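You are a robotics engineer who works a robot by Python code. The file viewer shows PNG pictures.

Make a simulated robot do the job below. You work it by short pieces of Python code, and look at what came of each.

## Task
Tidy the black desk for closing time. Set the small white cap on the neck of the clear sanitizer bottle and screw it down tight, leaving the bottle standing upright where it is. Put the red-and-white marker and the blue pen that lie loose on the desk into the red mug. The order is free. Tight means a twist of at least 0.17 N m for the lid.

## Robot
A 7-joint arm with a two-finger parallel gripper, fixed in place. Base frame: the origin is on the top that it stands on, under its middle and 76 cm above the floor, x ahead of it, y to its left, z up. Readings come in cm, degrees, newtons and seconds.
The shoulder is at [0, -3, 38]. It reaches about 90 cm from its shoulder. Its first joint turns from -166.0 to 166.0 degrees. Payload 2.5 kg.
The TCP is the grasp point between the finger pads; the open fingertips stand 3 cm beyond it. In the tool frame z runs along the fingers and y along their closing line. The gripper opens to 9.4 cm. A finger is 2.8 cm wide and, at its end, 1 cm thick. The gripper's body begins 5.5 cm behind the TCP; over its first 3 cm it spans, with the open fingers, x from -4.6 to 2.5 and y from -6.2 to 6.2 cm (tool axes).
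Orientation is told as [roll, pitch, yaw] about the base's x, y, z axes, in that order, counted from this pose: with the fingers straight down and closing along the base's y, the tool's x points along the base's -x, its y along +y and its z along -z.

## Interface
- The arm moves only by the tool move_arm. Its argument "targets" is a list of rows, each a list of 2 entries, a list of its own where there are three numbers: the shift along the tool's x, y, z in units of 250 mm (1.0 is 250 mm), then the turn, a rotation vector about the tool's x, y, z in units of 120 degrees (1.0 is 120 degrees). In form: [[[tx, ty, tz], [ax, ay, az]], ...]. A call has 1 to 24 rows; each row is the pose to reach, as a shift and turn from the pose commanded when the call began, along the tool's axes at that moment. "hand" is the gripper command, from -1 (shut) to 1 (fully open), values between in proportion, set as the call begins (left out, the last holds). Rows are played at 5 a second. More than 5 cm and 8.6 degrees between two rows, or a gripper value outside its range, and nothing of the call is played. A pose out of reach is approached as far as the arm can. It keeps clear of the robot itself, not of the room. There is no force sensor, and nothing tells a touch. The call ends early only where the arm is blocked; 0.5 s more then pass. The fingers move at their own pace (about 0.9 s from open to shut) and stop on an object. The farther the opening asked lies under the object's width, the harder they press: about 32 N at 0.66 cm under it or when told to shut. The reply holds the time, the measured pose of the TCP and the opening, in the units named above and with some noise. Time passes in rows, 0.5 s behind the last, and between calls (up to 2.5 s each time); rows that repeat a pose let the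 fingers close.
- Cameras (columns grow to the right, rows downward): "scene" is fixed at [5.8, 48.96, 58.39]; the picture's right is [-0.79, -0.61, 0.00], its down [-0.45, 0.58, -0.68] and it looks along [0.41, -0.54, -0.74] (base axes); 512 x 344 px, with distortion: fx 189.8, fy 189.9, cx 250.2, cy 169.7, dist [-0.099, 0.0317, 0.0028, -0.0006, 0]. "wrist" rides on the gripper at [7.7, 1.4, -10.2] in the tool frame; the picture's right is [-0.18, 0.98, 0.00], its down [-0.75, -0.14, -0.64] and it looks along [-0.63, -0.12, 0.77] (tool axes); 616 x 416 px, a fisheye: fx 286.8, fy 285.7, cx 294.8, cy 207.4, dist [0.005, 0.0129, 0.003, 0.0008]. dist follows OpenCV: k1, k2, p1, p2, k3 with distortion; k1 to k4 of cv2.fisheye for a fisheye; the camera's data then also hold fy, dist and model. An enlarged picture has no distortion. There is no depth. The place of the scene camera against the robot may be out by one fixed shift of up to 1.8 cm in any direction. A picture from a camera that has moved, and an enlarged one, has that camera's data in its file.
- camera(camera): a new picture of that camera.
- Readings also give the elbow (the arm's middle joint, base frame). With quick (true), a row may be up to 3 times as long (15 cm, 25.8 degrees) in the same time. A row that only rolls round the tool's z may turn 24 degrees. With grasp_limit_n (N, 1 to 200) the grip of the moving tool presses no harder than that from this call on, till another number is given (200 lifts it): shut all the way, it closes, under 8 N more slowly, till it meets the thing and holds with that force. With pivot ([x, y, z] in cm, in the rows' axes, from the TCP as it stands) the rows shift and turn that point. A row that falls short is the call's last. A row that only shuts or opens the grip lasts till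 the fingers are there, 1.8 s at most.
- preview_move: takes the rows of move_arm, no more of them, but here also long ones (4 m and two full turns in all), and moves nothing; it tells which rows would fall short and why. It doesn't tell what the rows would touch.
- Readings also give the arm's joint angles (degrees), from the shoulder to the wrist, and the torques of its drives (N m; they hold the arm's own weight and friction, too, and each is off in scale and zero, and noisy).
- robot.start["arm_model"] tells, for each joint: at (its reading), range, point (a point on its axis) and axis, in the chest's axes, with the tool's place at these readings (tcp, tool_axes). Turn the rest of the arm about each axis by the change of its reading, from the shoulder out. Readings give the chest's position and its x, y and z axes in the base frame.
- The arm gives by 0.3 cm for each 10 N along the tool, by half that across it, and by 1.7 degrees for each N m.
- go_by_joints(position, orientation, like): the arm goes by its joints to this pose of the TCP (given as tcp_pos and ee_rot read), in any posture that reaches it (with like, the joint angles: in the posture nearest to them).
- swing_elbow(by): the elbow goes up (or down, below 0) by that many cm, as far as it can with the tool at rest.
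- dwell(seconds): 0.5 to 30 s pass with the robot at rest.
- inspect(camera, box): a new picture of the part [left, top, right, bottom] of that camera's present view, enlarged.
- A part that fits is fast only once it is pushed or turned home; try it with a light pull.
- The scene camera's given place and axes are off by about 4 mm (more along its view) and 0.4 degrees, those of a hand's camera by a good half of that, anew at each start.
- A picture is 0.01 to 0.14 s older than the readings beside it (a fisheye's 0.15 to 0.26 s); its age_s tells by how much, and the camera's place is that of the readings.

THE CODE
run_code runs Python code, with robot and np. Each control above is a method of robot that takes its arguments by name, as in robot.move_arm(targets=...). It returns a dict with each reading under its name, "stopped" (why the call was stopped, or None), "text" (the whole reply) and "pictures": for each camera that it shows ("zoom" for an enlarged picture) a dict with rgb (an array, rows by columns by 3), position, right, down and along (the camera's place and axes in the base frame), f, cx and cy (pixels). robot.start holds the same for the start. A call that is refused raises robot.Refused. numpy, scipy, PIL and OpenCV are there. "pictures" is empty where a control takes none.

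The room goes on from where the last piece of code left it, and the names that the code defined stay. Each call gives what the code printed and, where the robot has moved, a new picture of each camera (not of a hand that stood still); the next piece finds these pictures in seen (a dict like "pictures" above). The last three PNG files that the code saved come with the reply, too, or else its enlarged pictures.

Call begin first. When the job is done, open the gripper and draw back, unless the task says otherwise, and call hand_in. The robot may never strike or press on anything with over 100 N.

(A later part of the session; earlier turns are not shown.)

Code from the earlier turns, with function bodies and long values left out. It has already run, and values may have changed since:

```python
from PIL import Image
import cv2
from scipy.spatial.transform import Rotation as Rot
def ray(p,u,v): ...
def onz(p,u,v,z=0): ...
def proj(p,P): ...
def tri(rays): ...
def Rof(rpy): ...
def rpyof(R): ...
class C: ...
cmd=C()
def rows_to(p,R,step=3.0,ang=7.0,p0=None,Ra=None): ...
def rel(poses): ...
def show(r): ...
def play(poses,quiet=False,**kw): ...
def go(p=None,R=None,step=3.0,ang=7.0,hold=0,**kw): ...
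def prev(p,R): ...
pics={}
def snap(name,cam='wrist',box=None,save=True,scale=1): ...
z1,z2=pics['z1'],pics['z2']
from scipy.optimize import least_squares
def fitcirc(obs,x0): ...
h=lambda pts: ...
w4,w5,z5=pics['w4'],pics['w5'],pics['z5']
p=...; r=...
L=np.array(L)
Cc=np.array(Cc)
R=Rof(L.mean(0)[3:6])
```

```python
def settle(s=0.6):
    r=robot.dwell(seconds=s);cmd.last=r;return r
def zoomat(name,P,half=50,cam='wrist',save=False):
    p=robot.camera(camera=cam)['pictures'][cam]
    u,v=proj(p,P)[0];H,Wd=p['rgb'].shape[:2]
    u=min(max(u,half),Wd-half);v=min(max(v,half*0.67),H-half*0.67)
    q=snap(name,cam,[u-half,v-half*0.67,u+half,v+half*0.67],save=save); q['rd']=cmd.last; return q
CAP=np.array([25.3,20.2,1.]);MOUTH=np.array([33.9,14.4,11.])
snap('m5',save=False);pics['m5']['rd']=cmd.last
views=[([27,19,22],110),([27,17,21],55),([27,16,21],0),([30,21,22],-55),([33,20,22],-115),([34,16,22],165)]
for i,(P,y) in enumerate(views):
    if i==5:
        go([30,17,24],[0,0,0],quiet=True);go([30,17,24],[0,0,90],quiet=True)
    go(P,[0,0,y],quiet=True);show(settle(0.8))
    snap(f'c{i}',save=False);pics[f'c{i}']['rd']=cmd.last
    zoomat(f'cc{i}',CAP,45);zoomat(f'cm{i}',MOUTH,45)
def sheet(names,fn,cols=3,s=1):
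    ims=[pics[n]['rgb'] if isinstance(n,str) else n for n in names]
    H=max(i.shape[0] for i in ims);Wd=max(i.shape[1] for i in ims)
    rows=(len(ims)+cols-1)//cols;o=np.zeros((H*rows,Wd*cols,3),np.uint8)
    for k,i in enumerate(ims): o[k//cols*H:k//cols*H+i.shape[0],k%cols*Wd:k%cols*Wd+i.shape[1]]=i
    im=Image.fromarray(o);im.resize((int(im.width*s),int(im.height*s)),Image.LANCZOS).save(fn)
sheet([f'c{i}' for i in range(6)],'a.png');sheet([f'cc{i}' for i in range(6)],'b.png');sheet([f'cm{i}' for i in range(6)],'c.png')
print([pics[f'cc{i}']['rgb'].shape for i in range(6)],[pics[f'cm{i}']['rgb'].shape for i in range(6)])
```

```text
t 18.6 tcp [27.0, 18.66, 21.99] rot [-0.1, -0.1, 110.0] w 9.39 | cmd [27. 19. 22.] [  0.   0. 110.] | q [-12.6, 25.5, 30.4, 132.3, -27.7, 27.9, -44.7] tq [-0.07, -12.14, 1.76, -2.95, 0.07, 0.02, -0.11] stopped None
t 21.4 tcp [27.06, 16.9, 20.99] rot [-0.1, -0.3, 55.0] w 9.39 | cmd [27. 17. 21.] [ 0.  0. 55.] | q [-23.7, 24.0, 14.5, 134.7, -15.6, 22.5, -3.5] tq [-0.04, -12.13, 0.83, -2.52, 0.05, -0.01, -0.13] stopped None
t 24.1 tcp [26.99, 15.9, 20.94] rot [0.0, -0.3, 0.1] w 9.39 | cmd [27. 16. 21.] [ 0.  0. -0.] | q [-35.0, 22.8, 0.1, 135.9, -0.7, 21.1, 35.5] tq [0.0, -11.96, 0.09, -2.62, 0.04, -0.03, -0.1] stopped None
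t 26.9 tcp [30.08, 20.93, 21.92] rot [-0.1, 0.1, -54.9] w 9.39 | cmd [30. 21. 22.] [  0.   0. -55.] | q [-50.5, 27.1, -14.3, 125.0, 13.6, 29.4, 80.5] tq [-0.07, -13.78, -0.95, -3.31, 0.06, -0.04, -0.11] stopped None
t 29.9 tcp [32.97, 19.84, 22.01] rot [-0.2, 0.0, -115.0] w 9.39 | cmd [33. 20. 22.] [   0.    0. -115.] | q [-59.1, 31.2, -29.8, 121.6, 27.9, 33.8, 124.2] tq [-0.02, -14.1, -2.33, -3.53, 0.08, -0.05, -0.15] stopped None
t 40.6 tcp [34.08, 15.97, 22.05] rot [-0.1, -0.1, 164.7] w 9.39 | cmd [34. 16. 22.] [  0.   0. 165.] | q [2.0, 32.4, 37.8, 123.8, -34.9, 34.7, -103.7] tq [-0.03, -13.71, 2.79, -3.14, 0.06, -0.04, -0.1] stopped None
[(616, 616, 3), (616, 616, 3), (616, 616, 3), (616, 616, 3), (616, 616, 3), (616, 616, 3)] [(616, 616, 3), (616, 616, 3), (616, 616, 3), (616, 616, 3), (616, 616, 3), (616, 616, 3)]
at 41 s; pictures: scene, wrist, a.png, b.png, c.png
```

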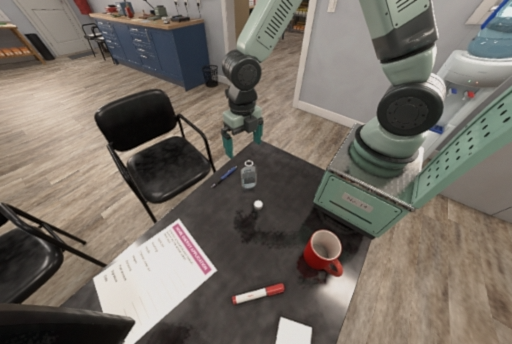

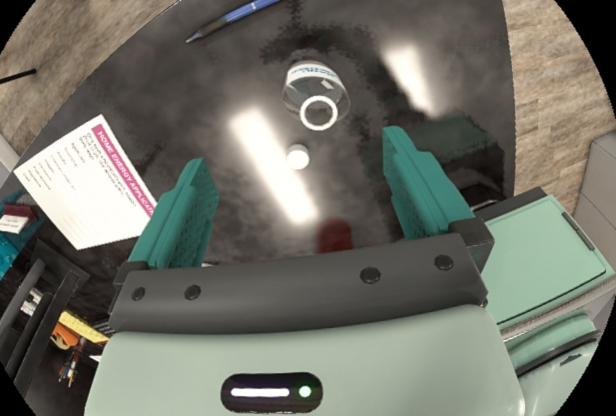

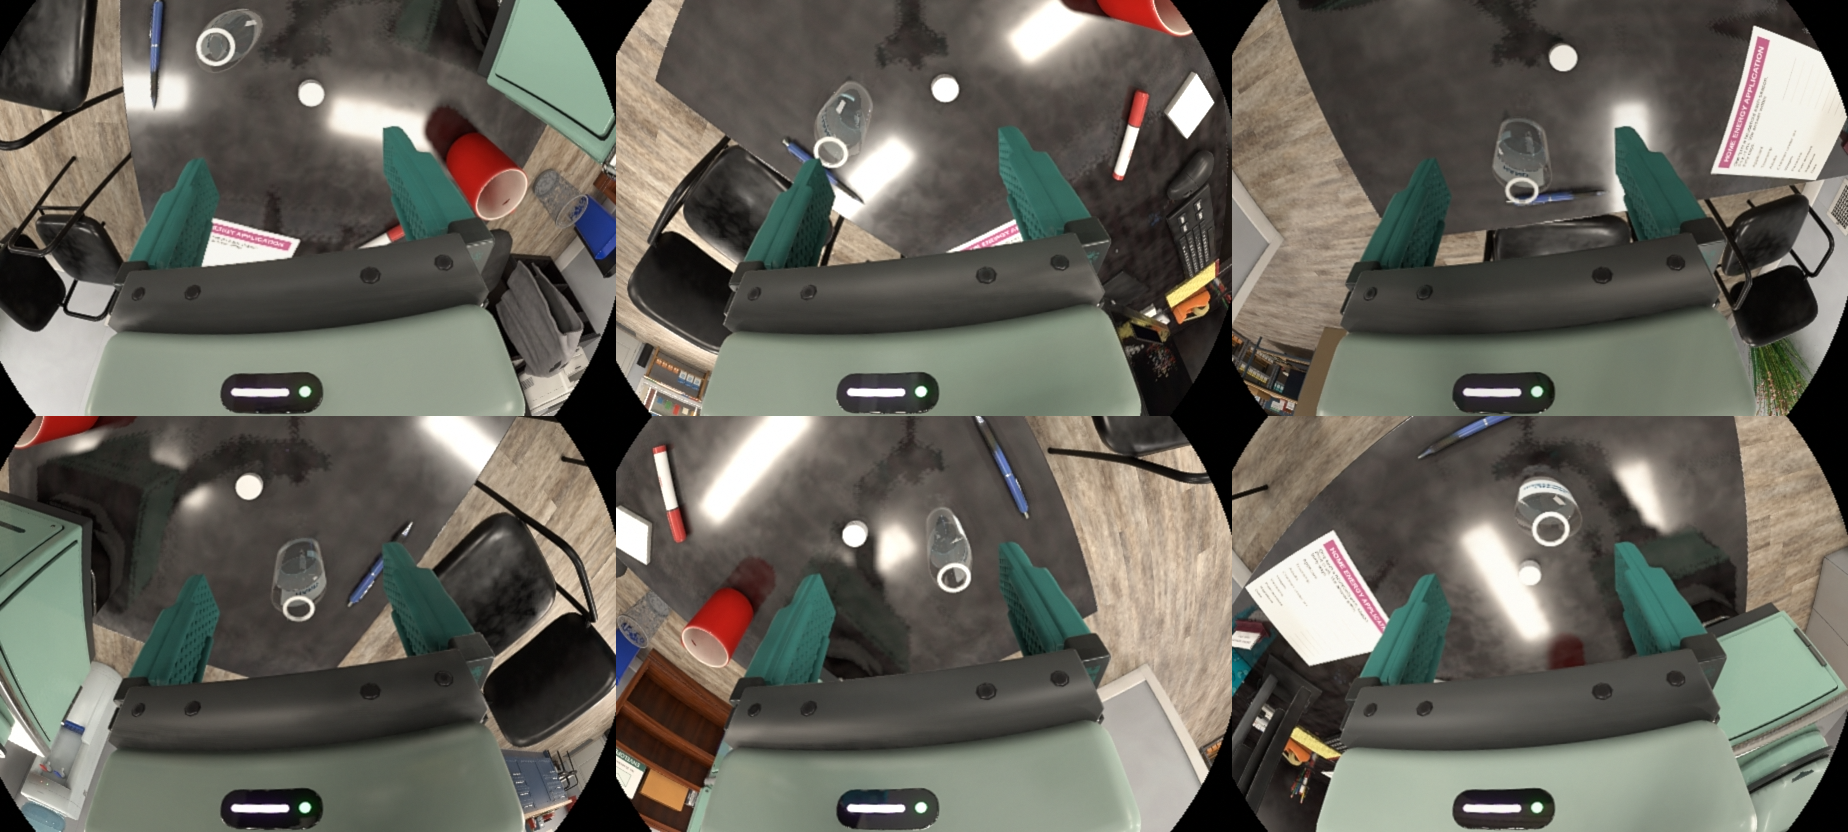

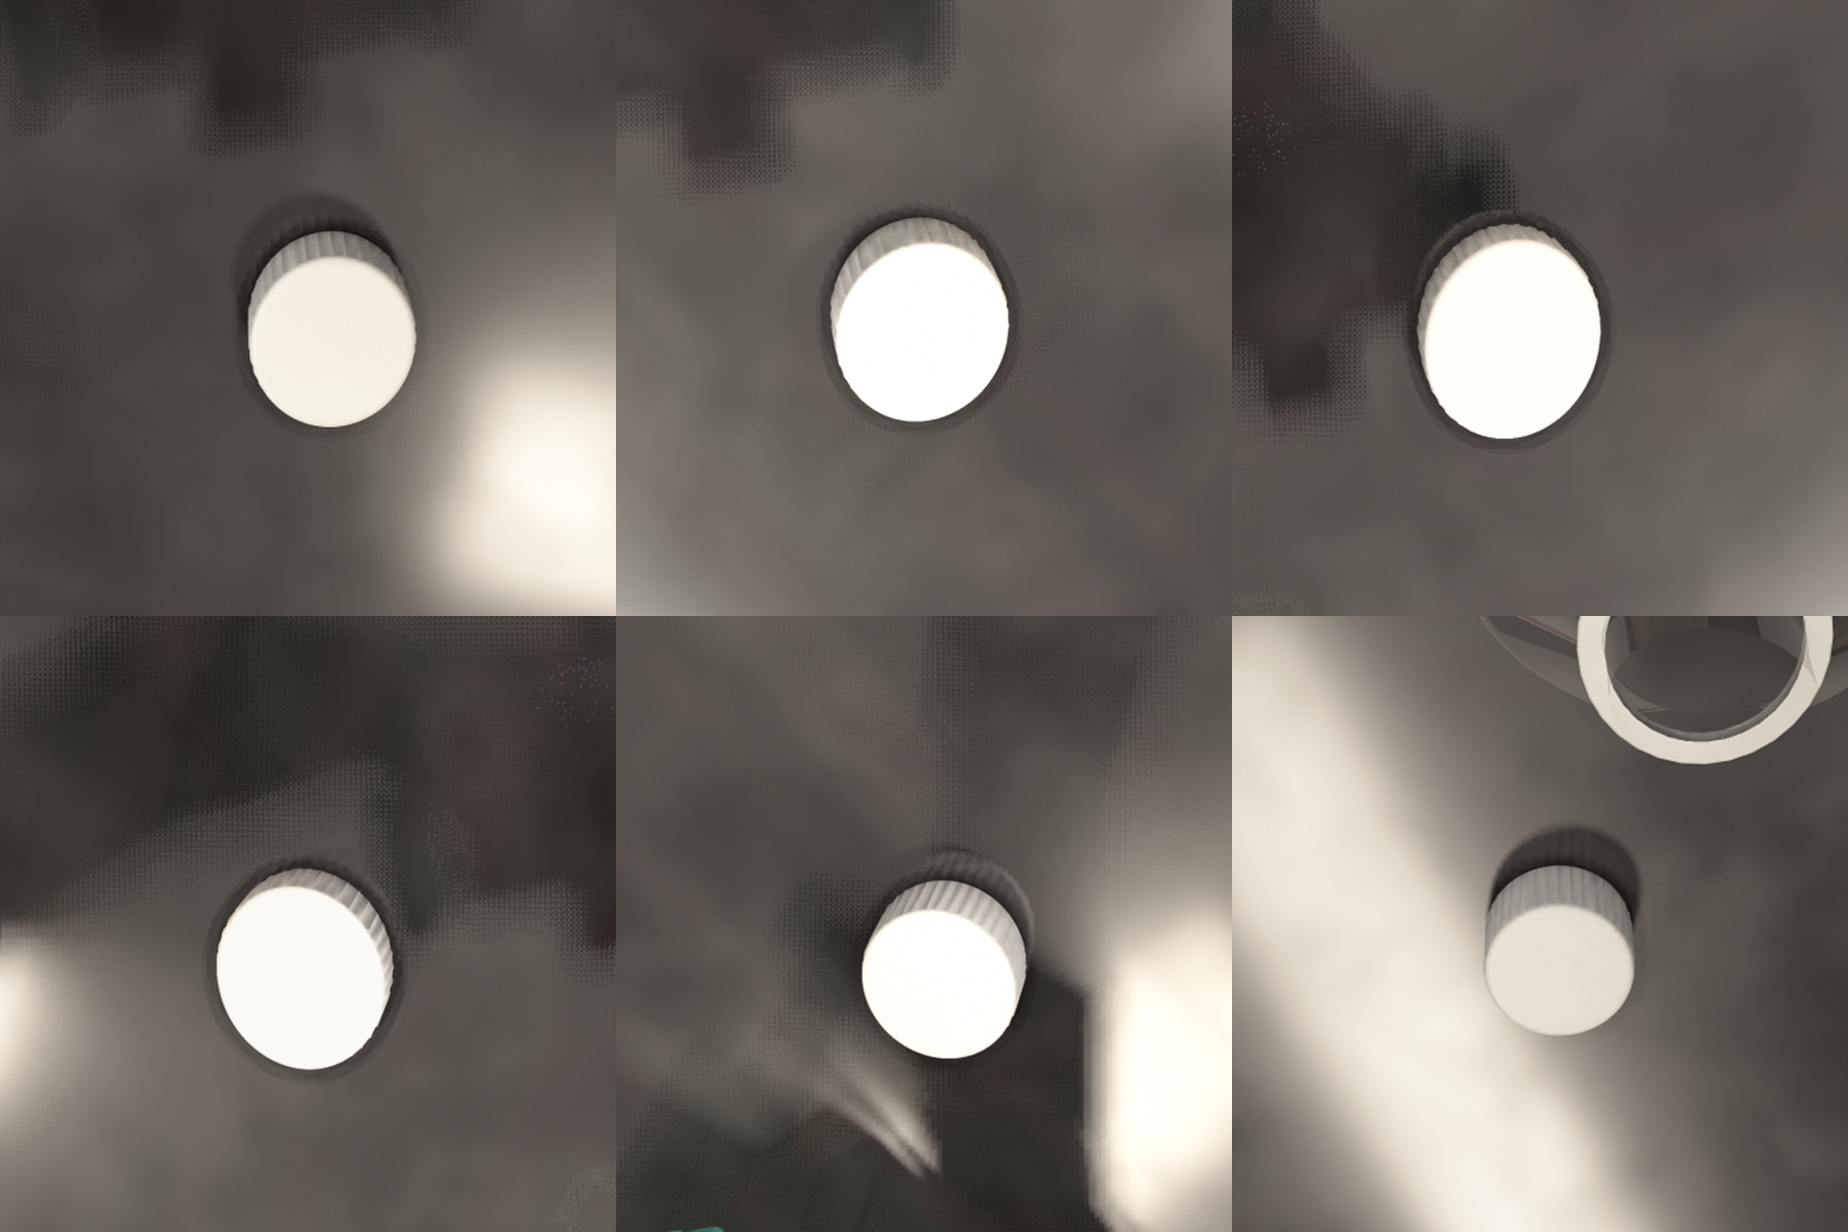

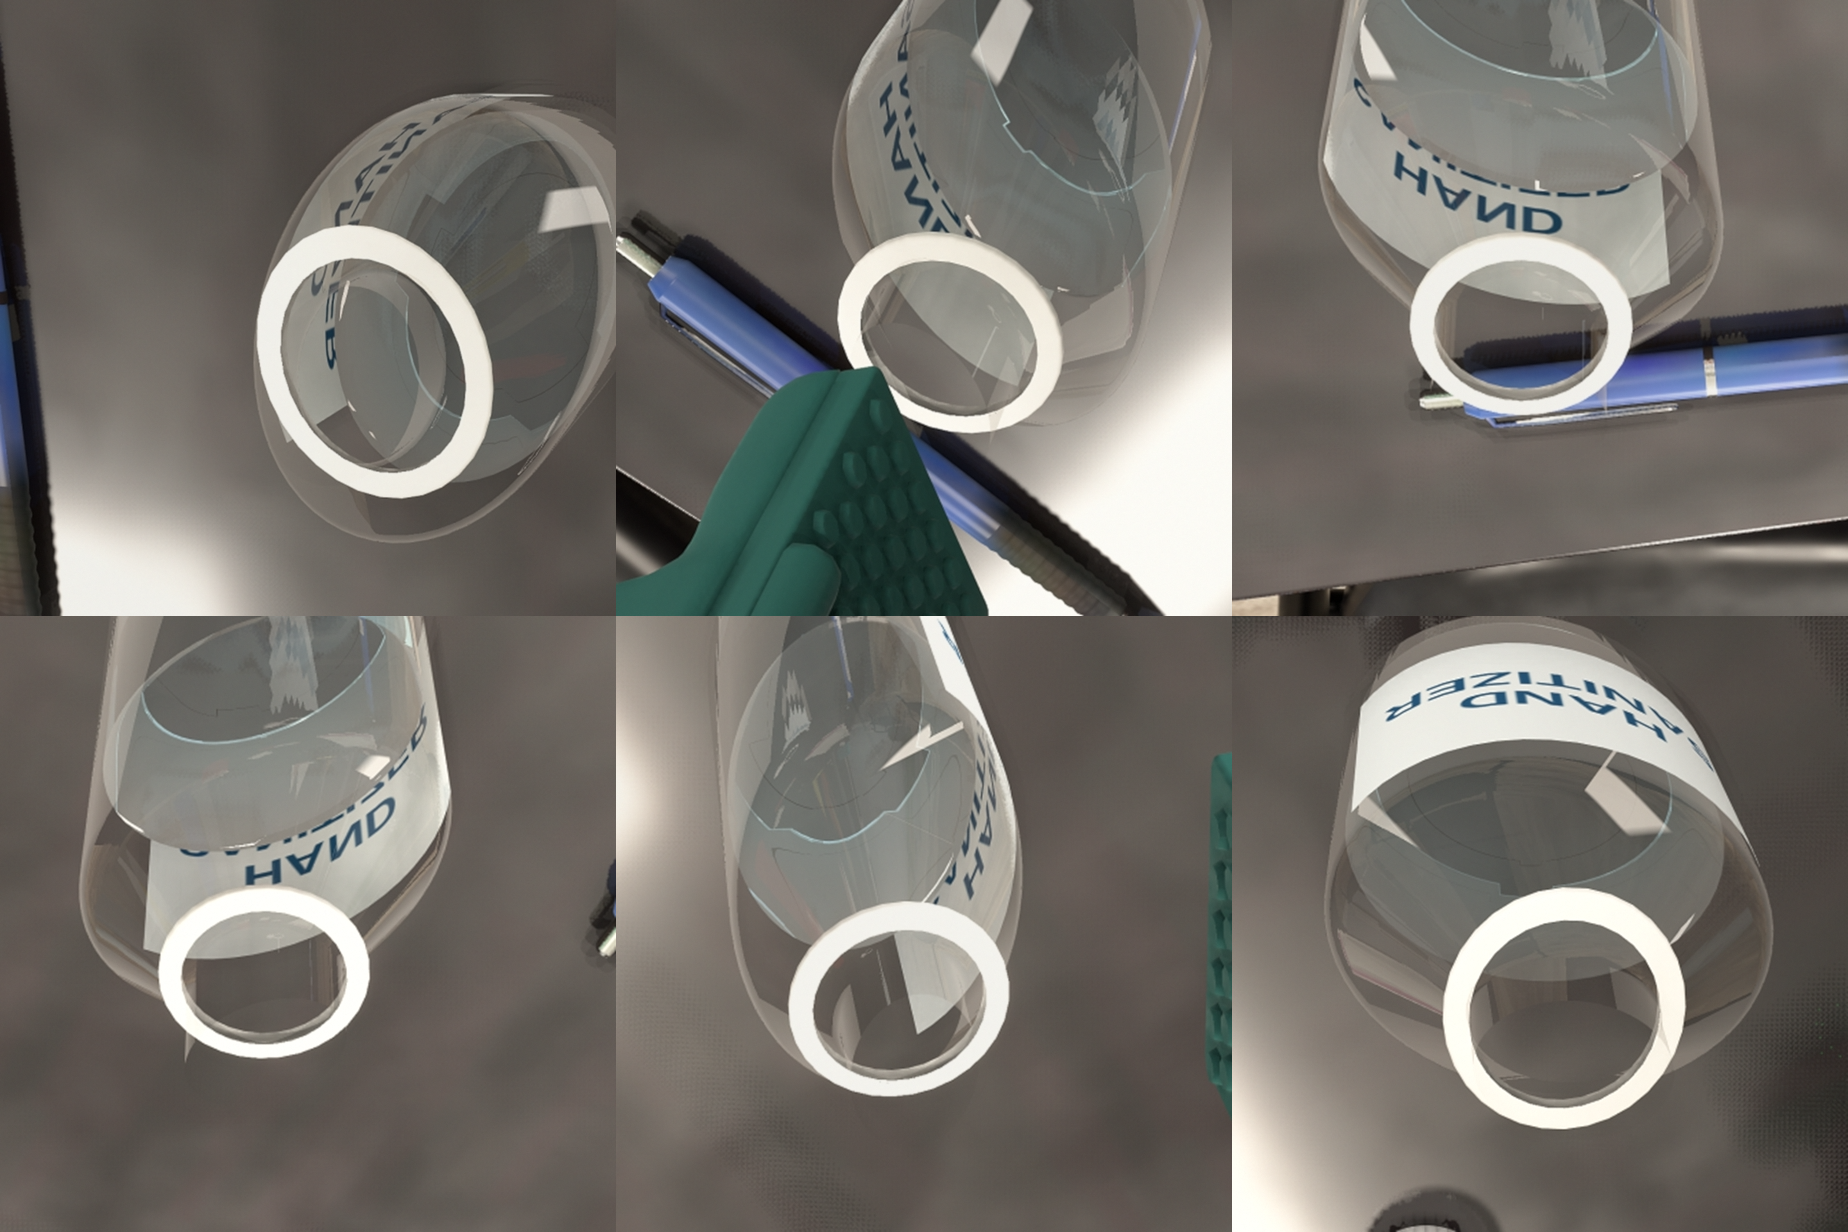

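```python
seeds_c=[(332,340),(922-616,332),(1512-1232,338),(302,978-616),(940-616,984-616),(1560-1232,970-616)]
seeds_m=[(268,345),(1047-616,345),(1421-1232,325),(170,975-616),(801-616,1010-616),(1456-1232,1015-616)]
def blob(img,seed,tol):
    g=img.astype(float).mean(2);g=cv2.GaussianBlur(g,(3,3),0);v=g[seed[1],seed[0]]
    m=(g>v-tol).astype(np.uint8);n,l=cv2.connectedComponents(m);m=(l==l[seed[1],seed[0]]).astype(np.uint8)
    cs,hi=cv2.findContours(m,cv2.RETR_CCOMP,cv2.CHAIN_APPROX_NONE)
    cs=sorted(cs,key=lambda c:-cv2.contourArea(c));return [c[:,0].astype(float) for c in cs]
cc=[];cm=[];vis=[]
for i in range(6):
    c=blob(pics[f'cc{i}']['rgb'],seeds_c[i],14)[0];cc.append(c[::8])
    im=pics[f'cc{i}']['rgb'].copy()
    for u,v in c[::4]: cv2.circle(im,(int(u),int(v)),1,(255,0,0),-1)
    vis.append(im[150:520,130:500])
for i in range(6):
    c=blob(pics[f'cm{i}']['rgb'],seeds_m[i],28);cm.append([k[::8] for k in c[:2]])
    im=pics[f'cm{i}']['rgb'].copy()
    for k in c[:2]:
        for u,v in k[::4]: cv2.circle(im,(int(u),int(v)),1,(255,0,0),-1)
    vis.append(im[180:550,130:500])
sheet(vis,'a.png',cols=4)
```

```text
at 41 s; pictures: a.png
```

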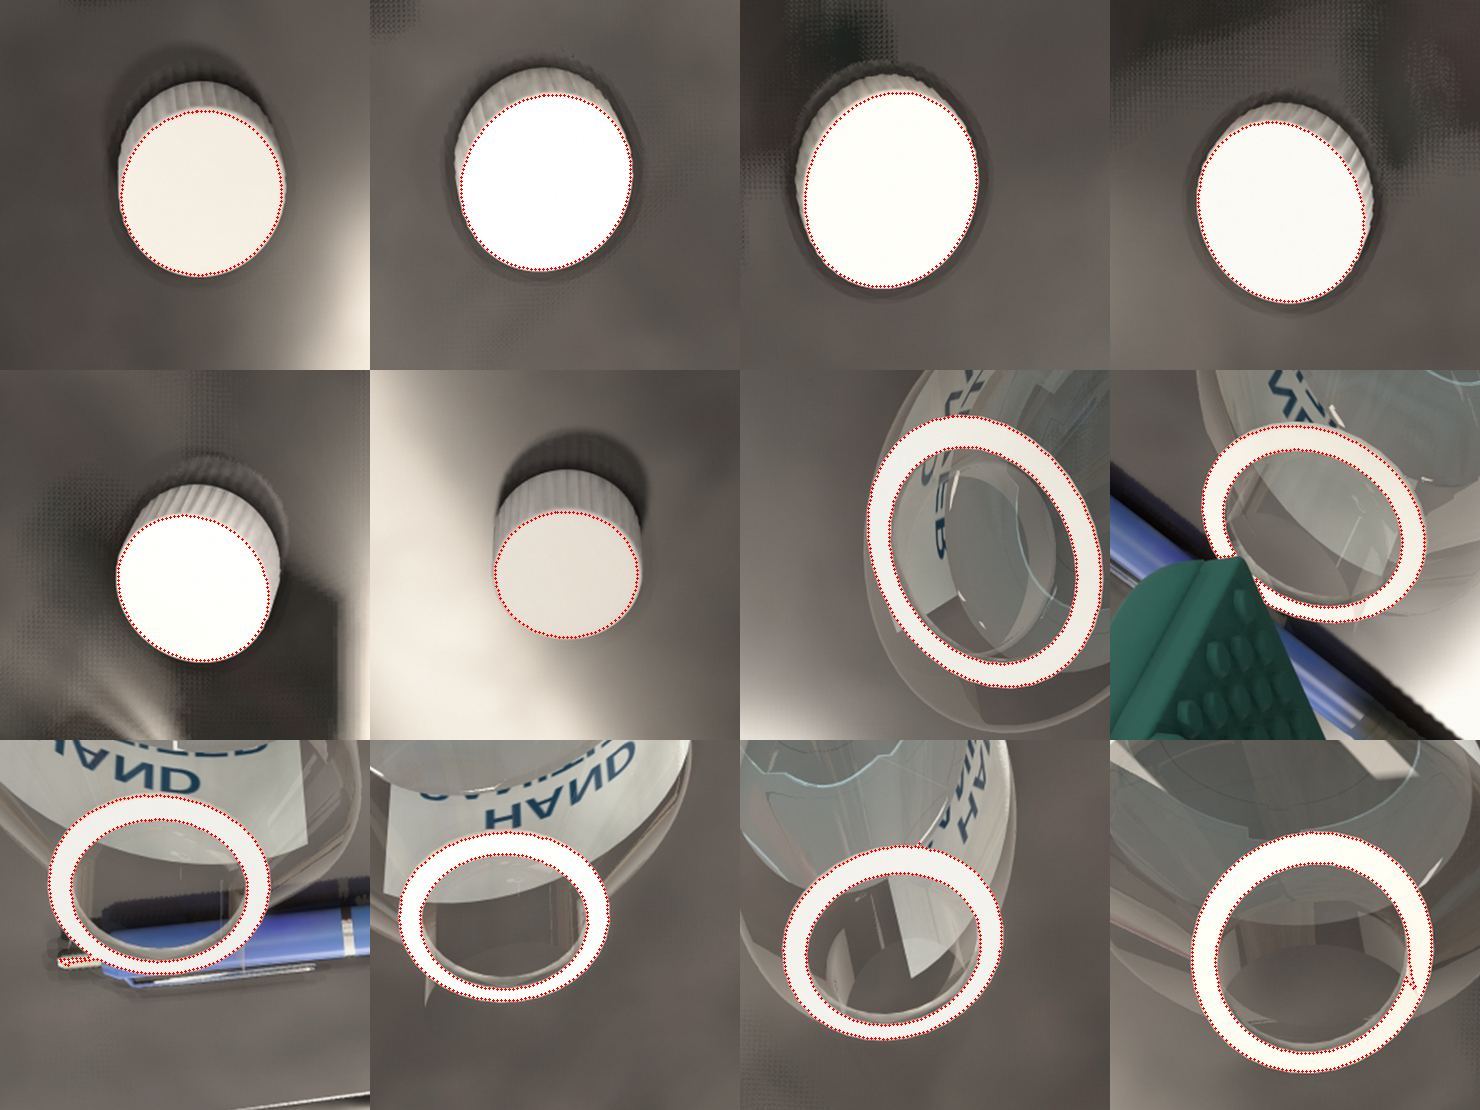

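```python
def corr(p,x):
    q=dict(p);M=np.stack([p['right'],p['down'],p['along']],1)
    U,_,Vt=np.linalg.svd(M);M=U@Vt
    q['position']=np.array(p['position'])+M@x[:3]
    M2=M@Rot.from_rotvec(np.radians(x[3:6])).as_matrix()
    q['right'],q['down'],q['along']=M2.T;return q
def onzs(p,pts,z):
    pts=np.asarray(pts,float)
    d=np.outer((pts[:,0]-p['cx'])/p['f'],p['right'])+np.outer((pts[:,1]-p['cy'])/p['f'],p['down'])+p['along']
    return p['position']+d*((z-p['position'][2])/d[:,2])[:,None]
def res(x,parts=False):
    o=[]
    for i in range(6):
        P=onzs(corr(pics[f'cc{i}'],x),cc[i],x[8]);o.append(np.linalg.norm(P[:,:2]-x[6:8],axis=1)-x[9])
        if i!=1:
            P=onzs(corr(pics[f'cm{i}'],x),cm[i][0],x[12]);o.append(np.linalg.norm(P[:,:2]-x[10:12],axis=1)-x[13])
    if parts: return o
    return np.r_[np.concatenate(o),x[:3]/0.25*0.05,x[3:6]/0.25*0.05]
x0=np.r_[np.zeros(6),25.3,20.2,1,1.3,33.9,14.4,11,1.3]
s=least_squares(res,x0,loss='soft_l1',f_scale=0.05);print(s.x,[round(float(np.std(o)),3) for o in res(s.x,True)])
XC=s.x[:6].copy()
for nm,cs,z in(('cc',cc,s.x[8]),('cm',[c[0] for c in cm],s.x[12])):
  for i in range(6):
    for X in (np.zeros(6),XC):
        P=onzs(corr(pics[f'{nm}{i}'],X),cs[i],z)
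        t=least_squares(lambda c:np.linalg.norm(P[:,:2]-c[:2],axis=1)-c[2],[*P[:,:2].mean(0),1.3],loss='soft_l1',f_scale=0.02);print(nm,i,t.x,end='   ')
    print()
p=pics['c0'];R=Rof(p['rd']['ee_rot']);print(R.T@(corr(p,XC)['position']-p['rd']['tcp_pos']))
for i in range(6):
    p=pics[f'c{i}'];R=Rof(p['rd']['ee_rot']);print(R.T@(p['position']-p['rd']['tcp_pos']),R.T@p['along'],R.T@p['right'])
```

```text
[ 0.028 -0.258  0.012  0.278 -0.041 -0.017 24.934 20.     1.034  1.355 33.437 14.203 11.288  1.41 ] [0.018, 0.007, 0.027, 0.02, 0.07, 0.067, 0.08, 0.069, 0.058, 0.011, 0.015]
cc 0 [24.834 20.408  1.359]   cc 0 [24.912 20.004  1.348]   
cc 1 [25.239 20.293  1.383]   cc 1 [24.97  19.995  1.371]   
cc 2 [25.29  19.977  1.369]   cc 2 [24.921 20.023  1.359]   
cc 3 [24.992 19.573  1.383]   cc 3 [24.863 19.94   1.373]   
cc 4 [24.735 19.685  1.371]   cc 4 [25.03 20.01  1.36]   
cc 5 [24.483 20.225  1.347]   cc 5 [24.931 20.011  1.334]   
cm 0 [33.437 14.528  1.423]   cm 0 [33.429 14.206  1.411]   
cm 1 [33.84  14.439  1.367]   cm 1 [33.489 14.212  1.351]   
cm 2 [33.875 14.126  1.433]   cm 2 [33.413 14.227  1.412]   
cm 3 [33.593 13.658  1.431]   cm 3 [33.397 14.096  1.411]   
cm 4 [33.29  13.849  1.427]   cm 4 [33.514 14.219  1.409]   
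cm 5 [33.091 14.377  1.421]   cm 5 [33.431 14.222  1.405]   
[  7.815   1.563 -10.291]
[  7.634   1.5   -10.466] [-0.63  -0.119  0.767] [-0.185  0.983  0.001]
[  7.731   1.441 -10.283] [-0.631 -0.119  0.767] [-0.184  0.983  0.001]
[  7.724   1.354 -10.271] [-0.632 -0.118  0.766] [-0.183  0.983  0.   ]
[  7.654   1.205 -10.399] [-0.63  -0.116  0.768] [-0.182  0.983 -0.002]
[  7.623   1.452 -10.265] [-0.63  -0.116  0.768] [-0.184  0.983 -0.002]
[  7.735   1.49  -10.176] [-0.63  -0.118  0.767] [-0.184  0.983  0.001]
at 41 s; pictures: none, as the robot has not moved
```

```python
CAP=s.x[6:9].copy();MOUTH=s.x[10:13].copy()
def circ(c,r,z,n=90):
    a=np.linspace(0,2*np.pi,n);return np.stack([c[0]+r*np.cos(a),c[1]+r*np.sin(a),z+0*a],1)
def draw(im,p,P,col=(255,0,0)):
    for u,v in proj(p,P):
        if abs(u)<5000 and abs(v)<5000: cv2.circle(im,(int(round(u)),int(round(v))),1,col,-1)
for i,(u,v) in ((0,(331,231)),(4,(947-616,880-616)),(5,(1560-1232,865-616)),(1,(915-616,217))):
    p=corr(pics[f'cc{i}'],XC)
    P=onzs(p,cc[i],CAP[2]);t=least_squares(lambda c:np.linalg.norm(P[:,:2]-c[:2],axis=1)-c[2],[*P[:,:2].mean(0),1.3]).x
    print(i,[(round(z,1),round(float(proj(p,circ(t,1.41,z))[:,1].min()),1)) for z in np.arange(-1.2,0.1,0.2)],v)
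zoomat('s1',MOUTH+[0.8,-1.5,-4],22,'scene');zoomat('s2',CAP+[0.8,-1.5,0],22,'scene')
sheet(['s1','s2'],'a.png',2,1.5)
```

```text
0 [(np.float64(-1.2), 220.4), (np.float64(-1.0), 223.5), (np.float64(-0.8), 226.6), (np.float64(-0.6), 229.7), (np.float64(-0.4), 232.8), (np.float64(-0.2), 236.0), (np.float64(-0.0), 239.3)] 231
4 [(np.float64(-1.2), 250.0), (np.float64(-1.0), 253.6), (np.float64(-0.8), 257.3), (np.float64(-0.6), 260.9), (np.float64(-0.4), 264.7), (np.float64(-0.2), 268.4), (np.float64(-0.0), 272.2)] 264
5 [(np.float64(-1.2), 231.8), (np.float64(-1.0), 236.7), (np.float64(-0.8), 241.5), (np.float64(-0.6), 246.4), (np.float64(-0.4), 251.4), (np.float64(-0.2), 256.4), (np.float64(-0.0), 261.4)] 249
1 [(np.float64(-1.2), 206.2), (np.float64(-1.0), 209.2), (np.float64(-0.8), 212.2), (np.float64(-0.6), 215.3), (np.float64(-0.4), 218.4), (np.float64(-0.2), 221.5), (np.float64(-0.0), 224.6)] 217
at 41 s; pictures: a.png
```

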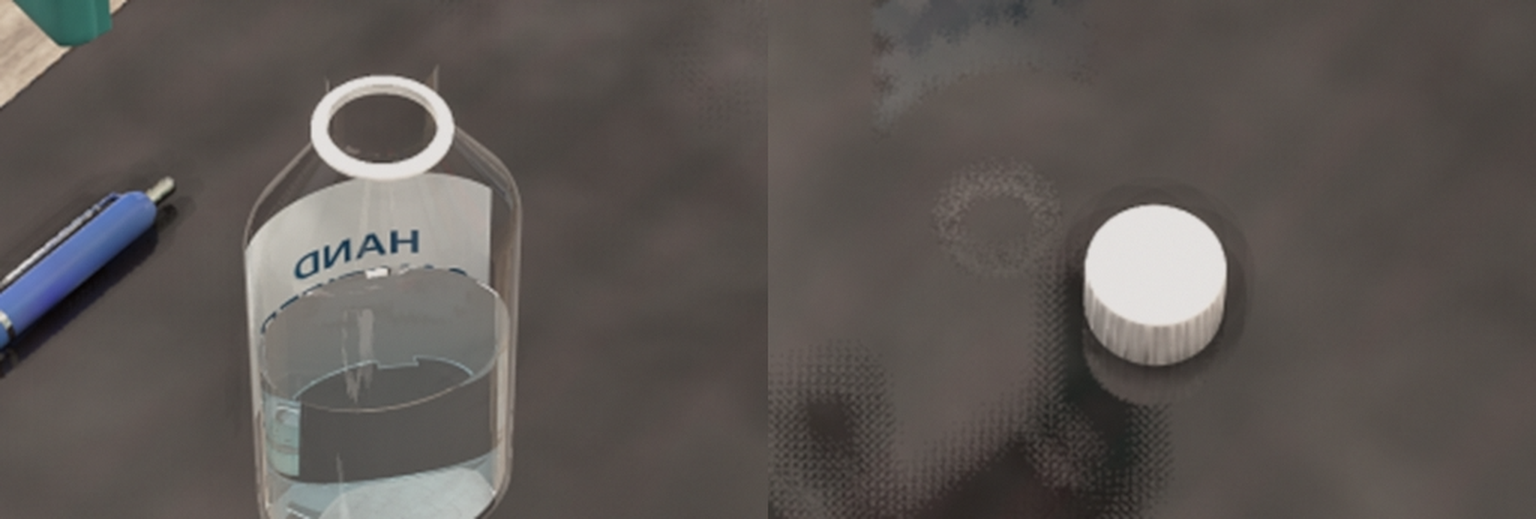

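```python
hw=lambda w:float(np.clip(-1+2*w/9.4,-1,1))
go([28,19,24],[0,0,80],quiet=True);go([25,20,22],[0,0,-34],quiet=True,hand=hw(5))
go([CAP[0],CAP[1],10],quiet=True);show(settle());snap('a1',save=False);zoomat('a1m',MOUTH,50);
go([CAP[0],CAP[1],5.5],step=1.5,quiet=True);show(settle())
p=zoomat('a2',CAP,90);im=p['rgb'].copy();pc=corr(p,XC)
draw(im,pc,circ(CAP,1.36,CAP[2]))
T=np.array(cmd.last['tcp_pos']);R=Rof(cmd.last['ee_rot']);w=cmd.last['width']
for sy in(-1,1): draw(im,pc,[T+R@[x,sy*w/2,3] for x in np.linspace(-1.4,1.4,15)],(255,255,0))
sheet(['a1','a1m',im],'a.png',3)
```

```text
t 49.7 tcp [24.81, 19.91, 9.89] rot [-0.2, 0.1, -34.0] w 5.0 | cmd [24.934 20.    10.   ] [  0.   0. -34.] | q [-44.2, 42.6, -1.7, 132.8, 14.1, 4.8, 62.9] tq [-0.02, -15.15, -0.28, -0.55, 0.05, -0.01, -0.08] stopped None
t 51.3 tcp [24.91, 20.03, 5.45] rot [-0.2, 0.1, -34.0] w 5.0 | cmd [24.934 20.     5.5  ] [  0.   0. -34.] | q [-42.4, 50.5, 0.2, 130.2, 14.4, -0.8, 62.3] tq [-0.07, -16.31, 0.11, 0.08, 0.05, -0.02, -0.12] stopped None
at 51 s; pictures: scene, wrist, a.png
```

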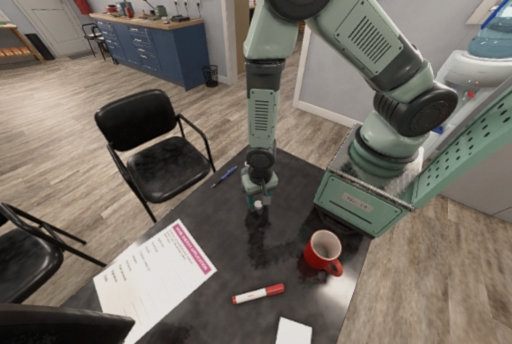

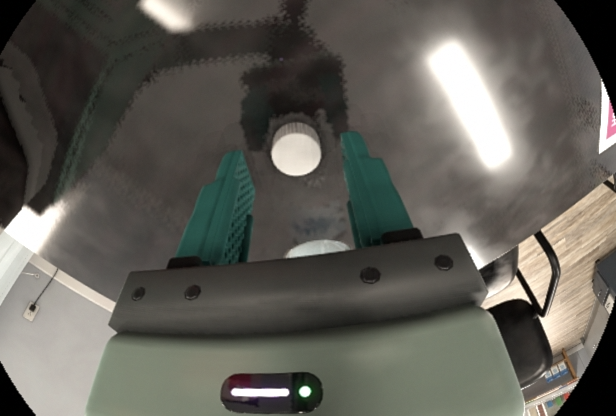

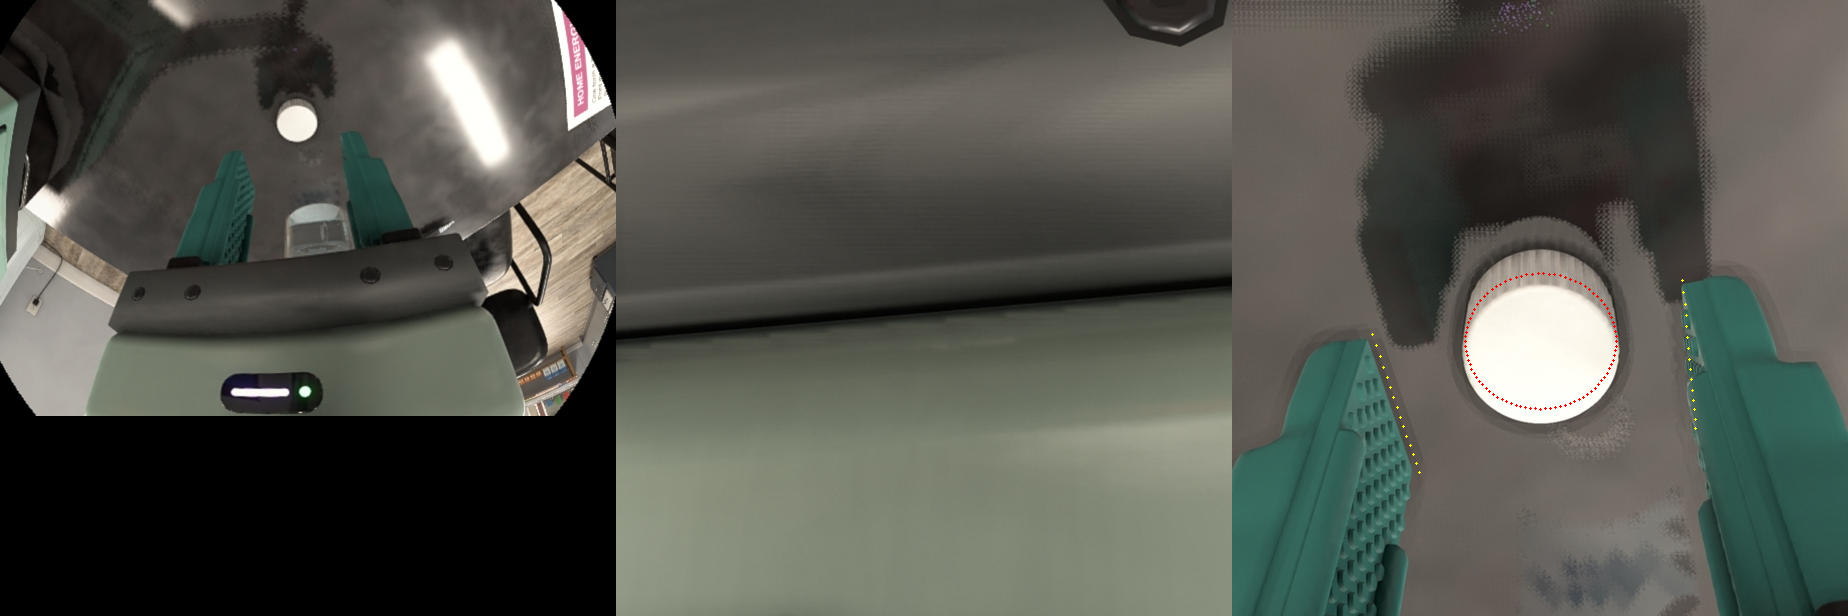

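```python
def capc(name,tol=12):
    p=pics[name];u,v=proj(corr(p,XC),CAP)[0];return blob(p['rgb'],(int(u),int(v)+5),tol)[0][::8]
extra=[]
for k,z in enumerate((5.5,9,14)):
    go([24.93,20,z],quiet=True);show(settle(1));p=zoomat(f'e{k}',CAP,45);extra.append((f'e{k}',capc(f'e{k}',18)))
    R=Rof(p['rd']['ee_rot']);print(R.T@(p['position']-p['rd']['tcp_pos']),R.T@p['along'])
vis=[]
for n,c in extra:
    im=pics[n]['rgb'].copy()
    for u,v in c: cv2.circle(im,(int(u),int(v)),1,(255,0,0),-1)
    vis.append(im)
sheet(vis,'a.png',3)
def res2(x):
    o=[res(x)]
    for n,c in extra:
        P=onzs(corr(pics[n],x),c,x[8]);o.append(np.linalg.norm(P[:,:2]-x[6:8],axis=1)-x[9])
    return np.concatenate(o)
s2=least_squares(res2,s.x,loss='soft_l1',f_scale=0.05);print(s2.x,[round(float(np.std(o)),3) for o in res(s2.x,True)])
for n,c in extra:
    for X in (s.x,s2.x):
        P=onzs(corr(pics[n],X),c,X[8]);t=least_squares(lambda c:np.linalg.norm(P[:,:2]-c[:2],axis=1)-c[2],[*P[:,:2].mean(0),1.3]);print(n,t.x,end='  ')
    print()
```

```text
t 52.6 tcp [25.06, 20.0, 5.37] rot [-0.2, 0.1, -34.0] w 5.0 | cmd [24.93 20.    5.5 ] [  0.   0. -34.] | q [-42.4, 50.5, 0.2, 130.2, 14.4, -0.8, 62.3] tq [-0.21, -16.2, -0.05, 0.06, 0.06, -0.03, -0.11] stopped None
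[  7.644   1.202 -10.251] [-0.633 -0.116  0.765]
t 54.4 tcp [24.96, 19.8, 8.9] rot [-0.2, 0.1, -34.0] w 5.0 | cmd [24.93 20.    9.  ] [  0.   0. -34.] | q [-43.6, 44.4, -1.3, 132.2, 14.7, 3.5, 62.2] tq [0.01, -15.41, -0.15, -0.47, 0.05, -0.02, -0.09] stopped None
[  7.672   1.387 -10.252] [-0.632 -0.117  0.766]
t 56.2 tcp [24.99, 19.99, 13.87] rot [-0.2, 0.1, -34.0] w 5.0 | cmd [24.93 20.   14.  ] [  0.   0. -34.] | q [-46.6, 35.7, -4.7, 133.8, 14.5, 11.0, 62.6] tq [-0.11, -14.38, -0.34, -1.26, 0.05, -0.05, -0.11] stopped None
[  7.589   1.263 -10.341] [-0.632 -0.117  0.766]
[-0.014 -0.482 -0.087 -0.293  0.085 -0.103 24.938 19.969  1.307  1.35  33.458 14.193 11.286  1.415] [0.026, 0.015, 0.028, 0.019, 0.071, 0.031, 0.094, 0.101, 0.054, 0.011, 0.017]
e0 [25.156 19.794  1.363]  e0 [24.977 19.954  1.343]  
e1 [25.028 19.864  1.368]  e1 [24.898 19.98   1.351]  
e2 [24.985 19.903  1.375]  e2 [24.912 19.968  1.362]
at 56 s; pictures: scene, wrist, a.png
```

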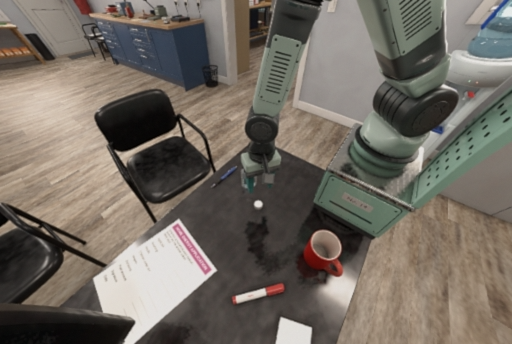

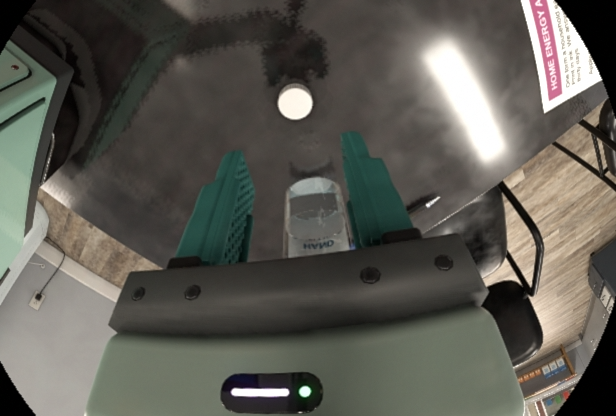

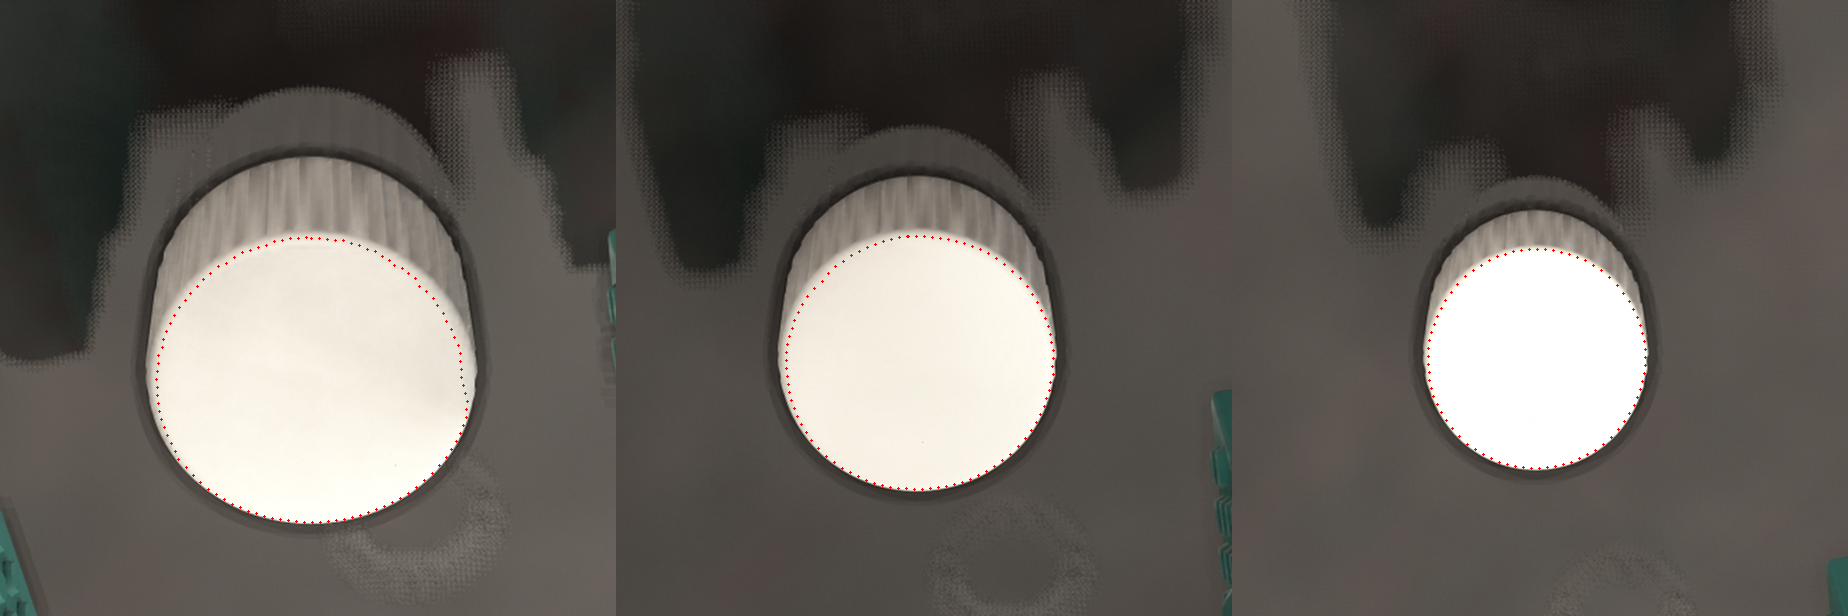

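```python
XC=s2.x[:6].copy();CAP=s2.x[6:9].copy();MOUTH=s2.x[10:13].copy()
go([24.94,19.98,4.2],step=2,quiet=True)
def rd(n=2):
    L=[settle(0.5) for i in range(n)]
    return {k:np.mean([r[k] for r in L],0) for k in('tcp_pos','ee_rot','joint torques','joint angles','width')}
base=None
for z in (3.8,3.5,3.3,3.15,3.0,2.85,2.7,2.55):
    go([24.94,19.98,z],quiet=True);r=rd();p=robot.camera(camera='wrist')['pictures']['wrist']
    print(z,r['tcp_pos'],round(p['position'][2]-10.25,3),r['joint torques'],r['joint angles'][[1,3]])
    if base is None: base=r['joint torques']
    if r['joint torques'][1]-base[1]>0.9: break
go([24.94,19.98,z+0.5])
```

```text
3.8 [24.975 19.89   3.63 ] 3.74 [ -0.1   -16.415   0.095   0.26    0.035  -0.035  -0.11 ] [ 53.4 129.2]
3.5 [24.89  19.92   3.405] 3.54 [  0.025 -16.51    0.09    0.305   0.04   -0.03   -0.11 ] [ 54. 129.]
3.3 [24.84 20.06  3.34] 3.43 [ -0.125 -16.44    0.095   0.38    0.06   -0.03   -0.13 ] [ 54.1 128.7]
3.15 [24.95  19.91   3.185] 3.31 [ -0.105 -16.44    0.06    0.295   0.04   -0.03   -0.115] [ 54.4 128.6]
3.0 [24.99 19.89  3.05] 3.21 [ -0.205 -16.13    0.2     0.425   0.035   0.02   -0.12 ] [ 54.7 128.5]
2.85 [24.99 19.89  3.05] 3.21 [ -0.23  -14.705   0.14    0.145   0.035  -0.135  -0.12 ] [ 54.7 128.5]
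t 66.9 tcp [25.01, 19.77, 3.34] rot [-0.2, 0.1, -34.0] w 5.0 | cmd [24.94 19.98  3.35] [  0.   0. -34.] | q [-41.5, 54.2, 1.0, 128.7, 15.6, -3.0, 60.6] tq [-0.4, -16.39, -0.15, 0.45, 0.08, 0.05, -0.16] stopped None
at 67 s; pictures: scene, wrist
```

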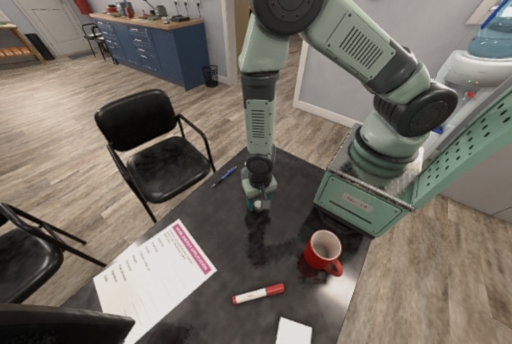

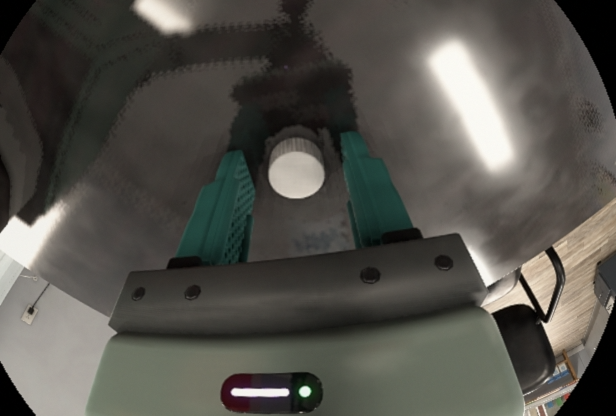

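```python
go([24.94,19.98,3.27],quiet=True);settle()
p=zoomat('g0',CAP,60)
# fixed camera-in-tool pose (mean of all settled views, with the calibration)
Ps=[];Ms=[]
for n in [f'c{i}' for i in range(6)]+['e0','e1','e2']:
    q=corr(pics[n],XC);R=Rof(q['rd']['ee_rot']);Ps.append(R.T@(q['position']-q['rd']['tcp_pos']));Ms.append(R.T@np.stack([q['right'],q['down'],q['along']],1))
CP=np.mean(Ps,0)+[0,0,-0.2];CM=Rot.from_matrix(Ms).mean().as_matrix();print(CP,CM)
def intool(p):
    q=dict(p);q['position']=CP;q['right'],q['down'],q['along']=CM.T;return q
def inworld(p,T,R):
    q=dict(p);q['position']=T+R@CP;q['right'],q['down'],q['along']=(R@CM).T;return q
def fit2(P): return least_squares(lambda c:np.linalg.norm(P[:,:2]-c[:2],axis=1)-c[2],[*P[:,:2].mean(0),1.3],loss='soft_l1',f_scale=0.02).x
c=capc('g0',40);print(fit2(onzs(intool(p),c,3.24-1.5)))
im=p['rgb'].copy();q=intool(p)
draw(im,q,circ([0,0],1.41,1.74));draw(im,q,circ([0,0],1.41,3.24),(0,0,255))
for sy in(-1,1): draw(im,q,[[x,sy*2.5,3] for x in np.linspace(-1.4,1.4,15)],(255,255,0))
Image.fromarray(im).resize((1232,1232),Image.BICUBIC).save('a.png')
```

```text
[  8.087   1.431 -10.258] [[-0.182 -0.751 -0.635]
 [ 0.983 -0.14  -0.116]
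 [-0.001 -0.646  0.763]]
[0.258 0.076 1.361]
at 68 s; pictures: scene, wrist, a.png
```

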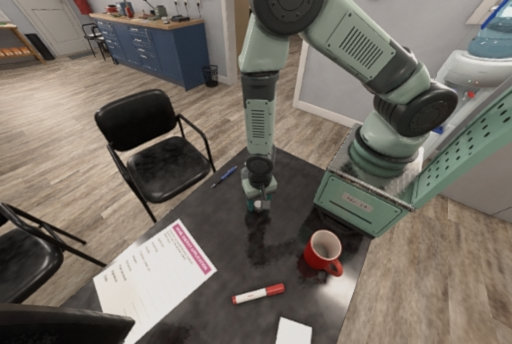

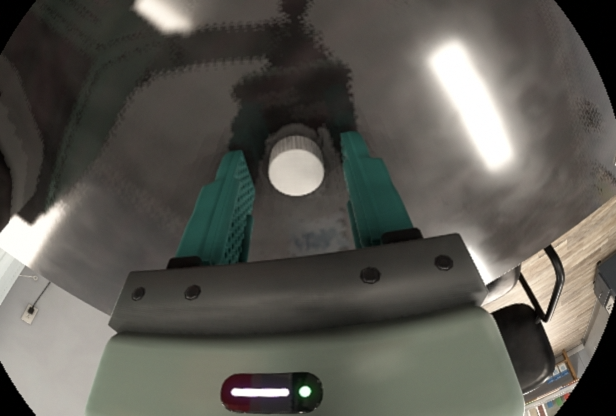

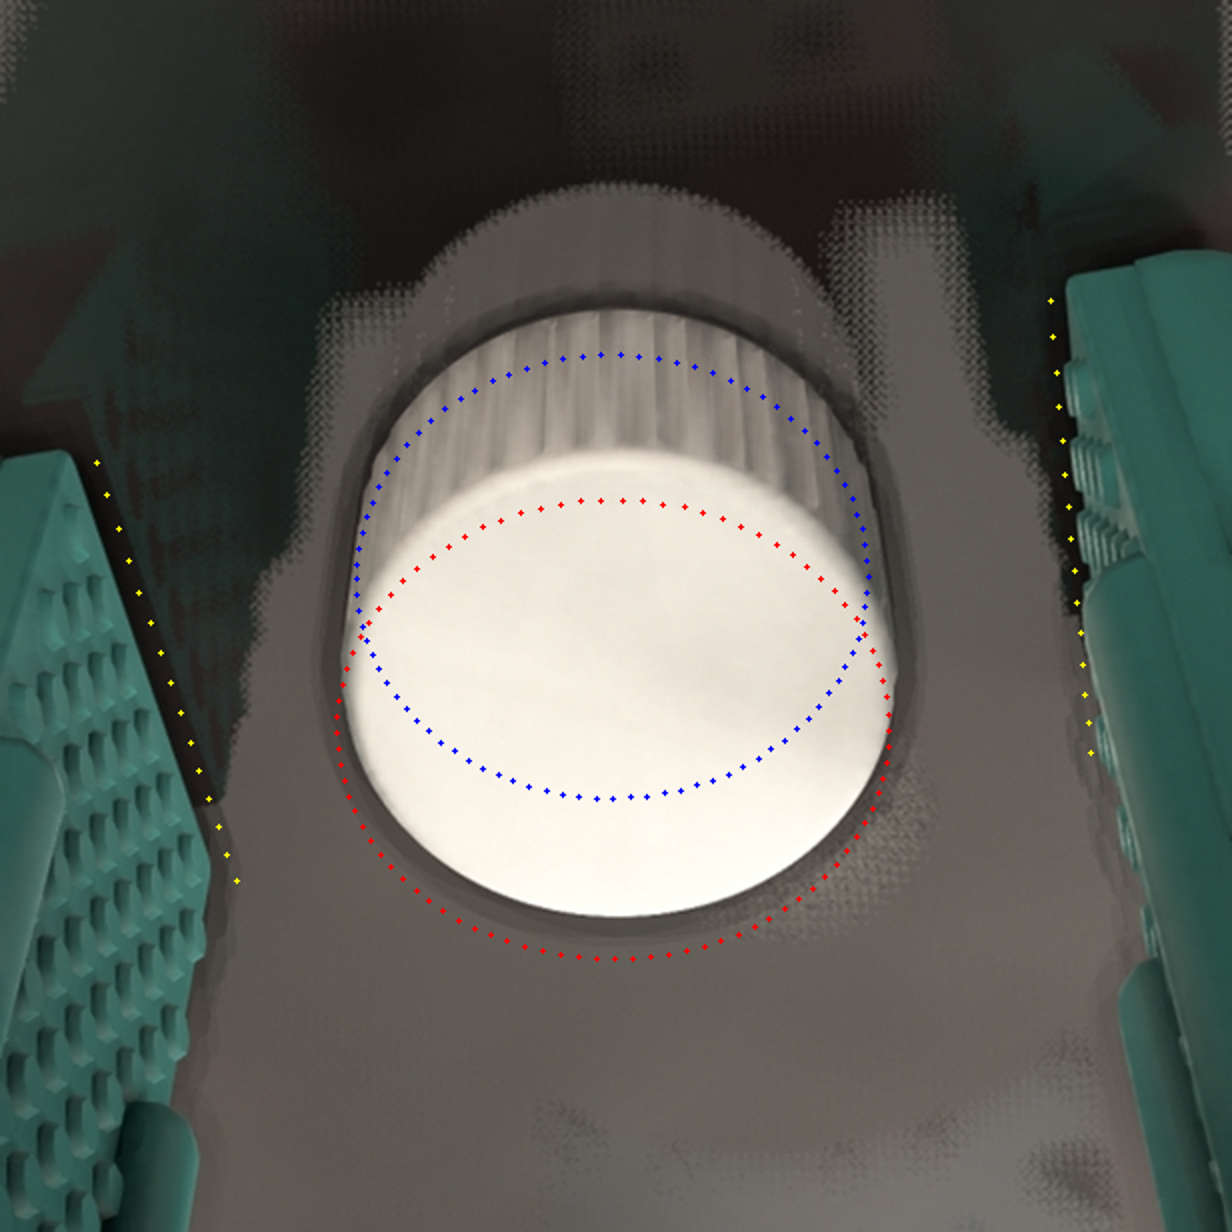

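```python
go(cmd.p+cmd.R@[0.18,0.05,0],quiet=True)
go(hand=-1,grasp_limit_n=15,hold=7);go(hand=-1,grasp_limit_n=200,hold=3)
settle();p=zoomat('g1',CAP,60)
go(cmd.p+[0,0,3],step=1.5,quiet=True);show(settle())
def zt(name,Pt=(0,0,2.2),half=60,save=False):
    return zoomat(name,cmd.p+cmd.R@np.array(Pt,float),half,save=save)
p=zt('g2');sheet(['g1','g2'],'a.png',2)
```

```text
t 71.5 tcp [24.95, 20.04, 3.14] rot [0.0, 0.0, -34.0] w 2.67 | cmd [24.819 20.122  3.27 ] [  0.   0. -34.] | q [-41.9, 54.4, 1.0, 128.6, 15.8, -3.1, 60.7] tq [0.07, -16.57, 0.12, 0.13, 0.07, -0.03, -0.11] stopped None
t 72.4 tcp [24.95, 20.04, 3.14] rot [0.0, 0.0, -34.0] w 2.63 | cmd [24.819 20.122  3.27 ] [  0.   0. -34.] | q [-41.9, 54.4, 1.0, 128.6, 15.8, -3.1, 60.7] tq [-0.09, -16.54, 0.15, 0.24, 0.04, -0.05, -0.12] stopped None
t 74.5 tcp [24.81, 20.05, 6.25] rot [0.0, 0.0, -34.0] w 2.63 | cmd [24.819 20.122  6.27 ] [  0.   0. -34.] | q [-42.9, 49.1, 0.0, 130.9, 16.3, 0.0, 60.7] tq [-0.13, -15.79, 0.05, -0.07, 0.08, -0.03, -0.1] stopped None
at 74 s; pictures: scene, wrist, a.png
```

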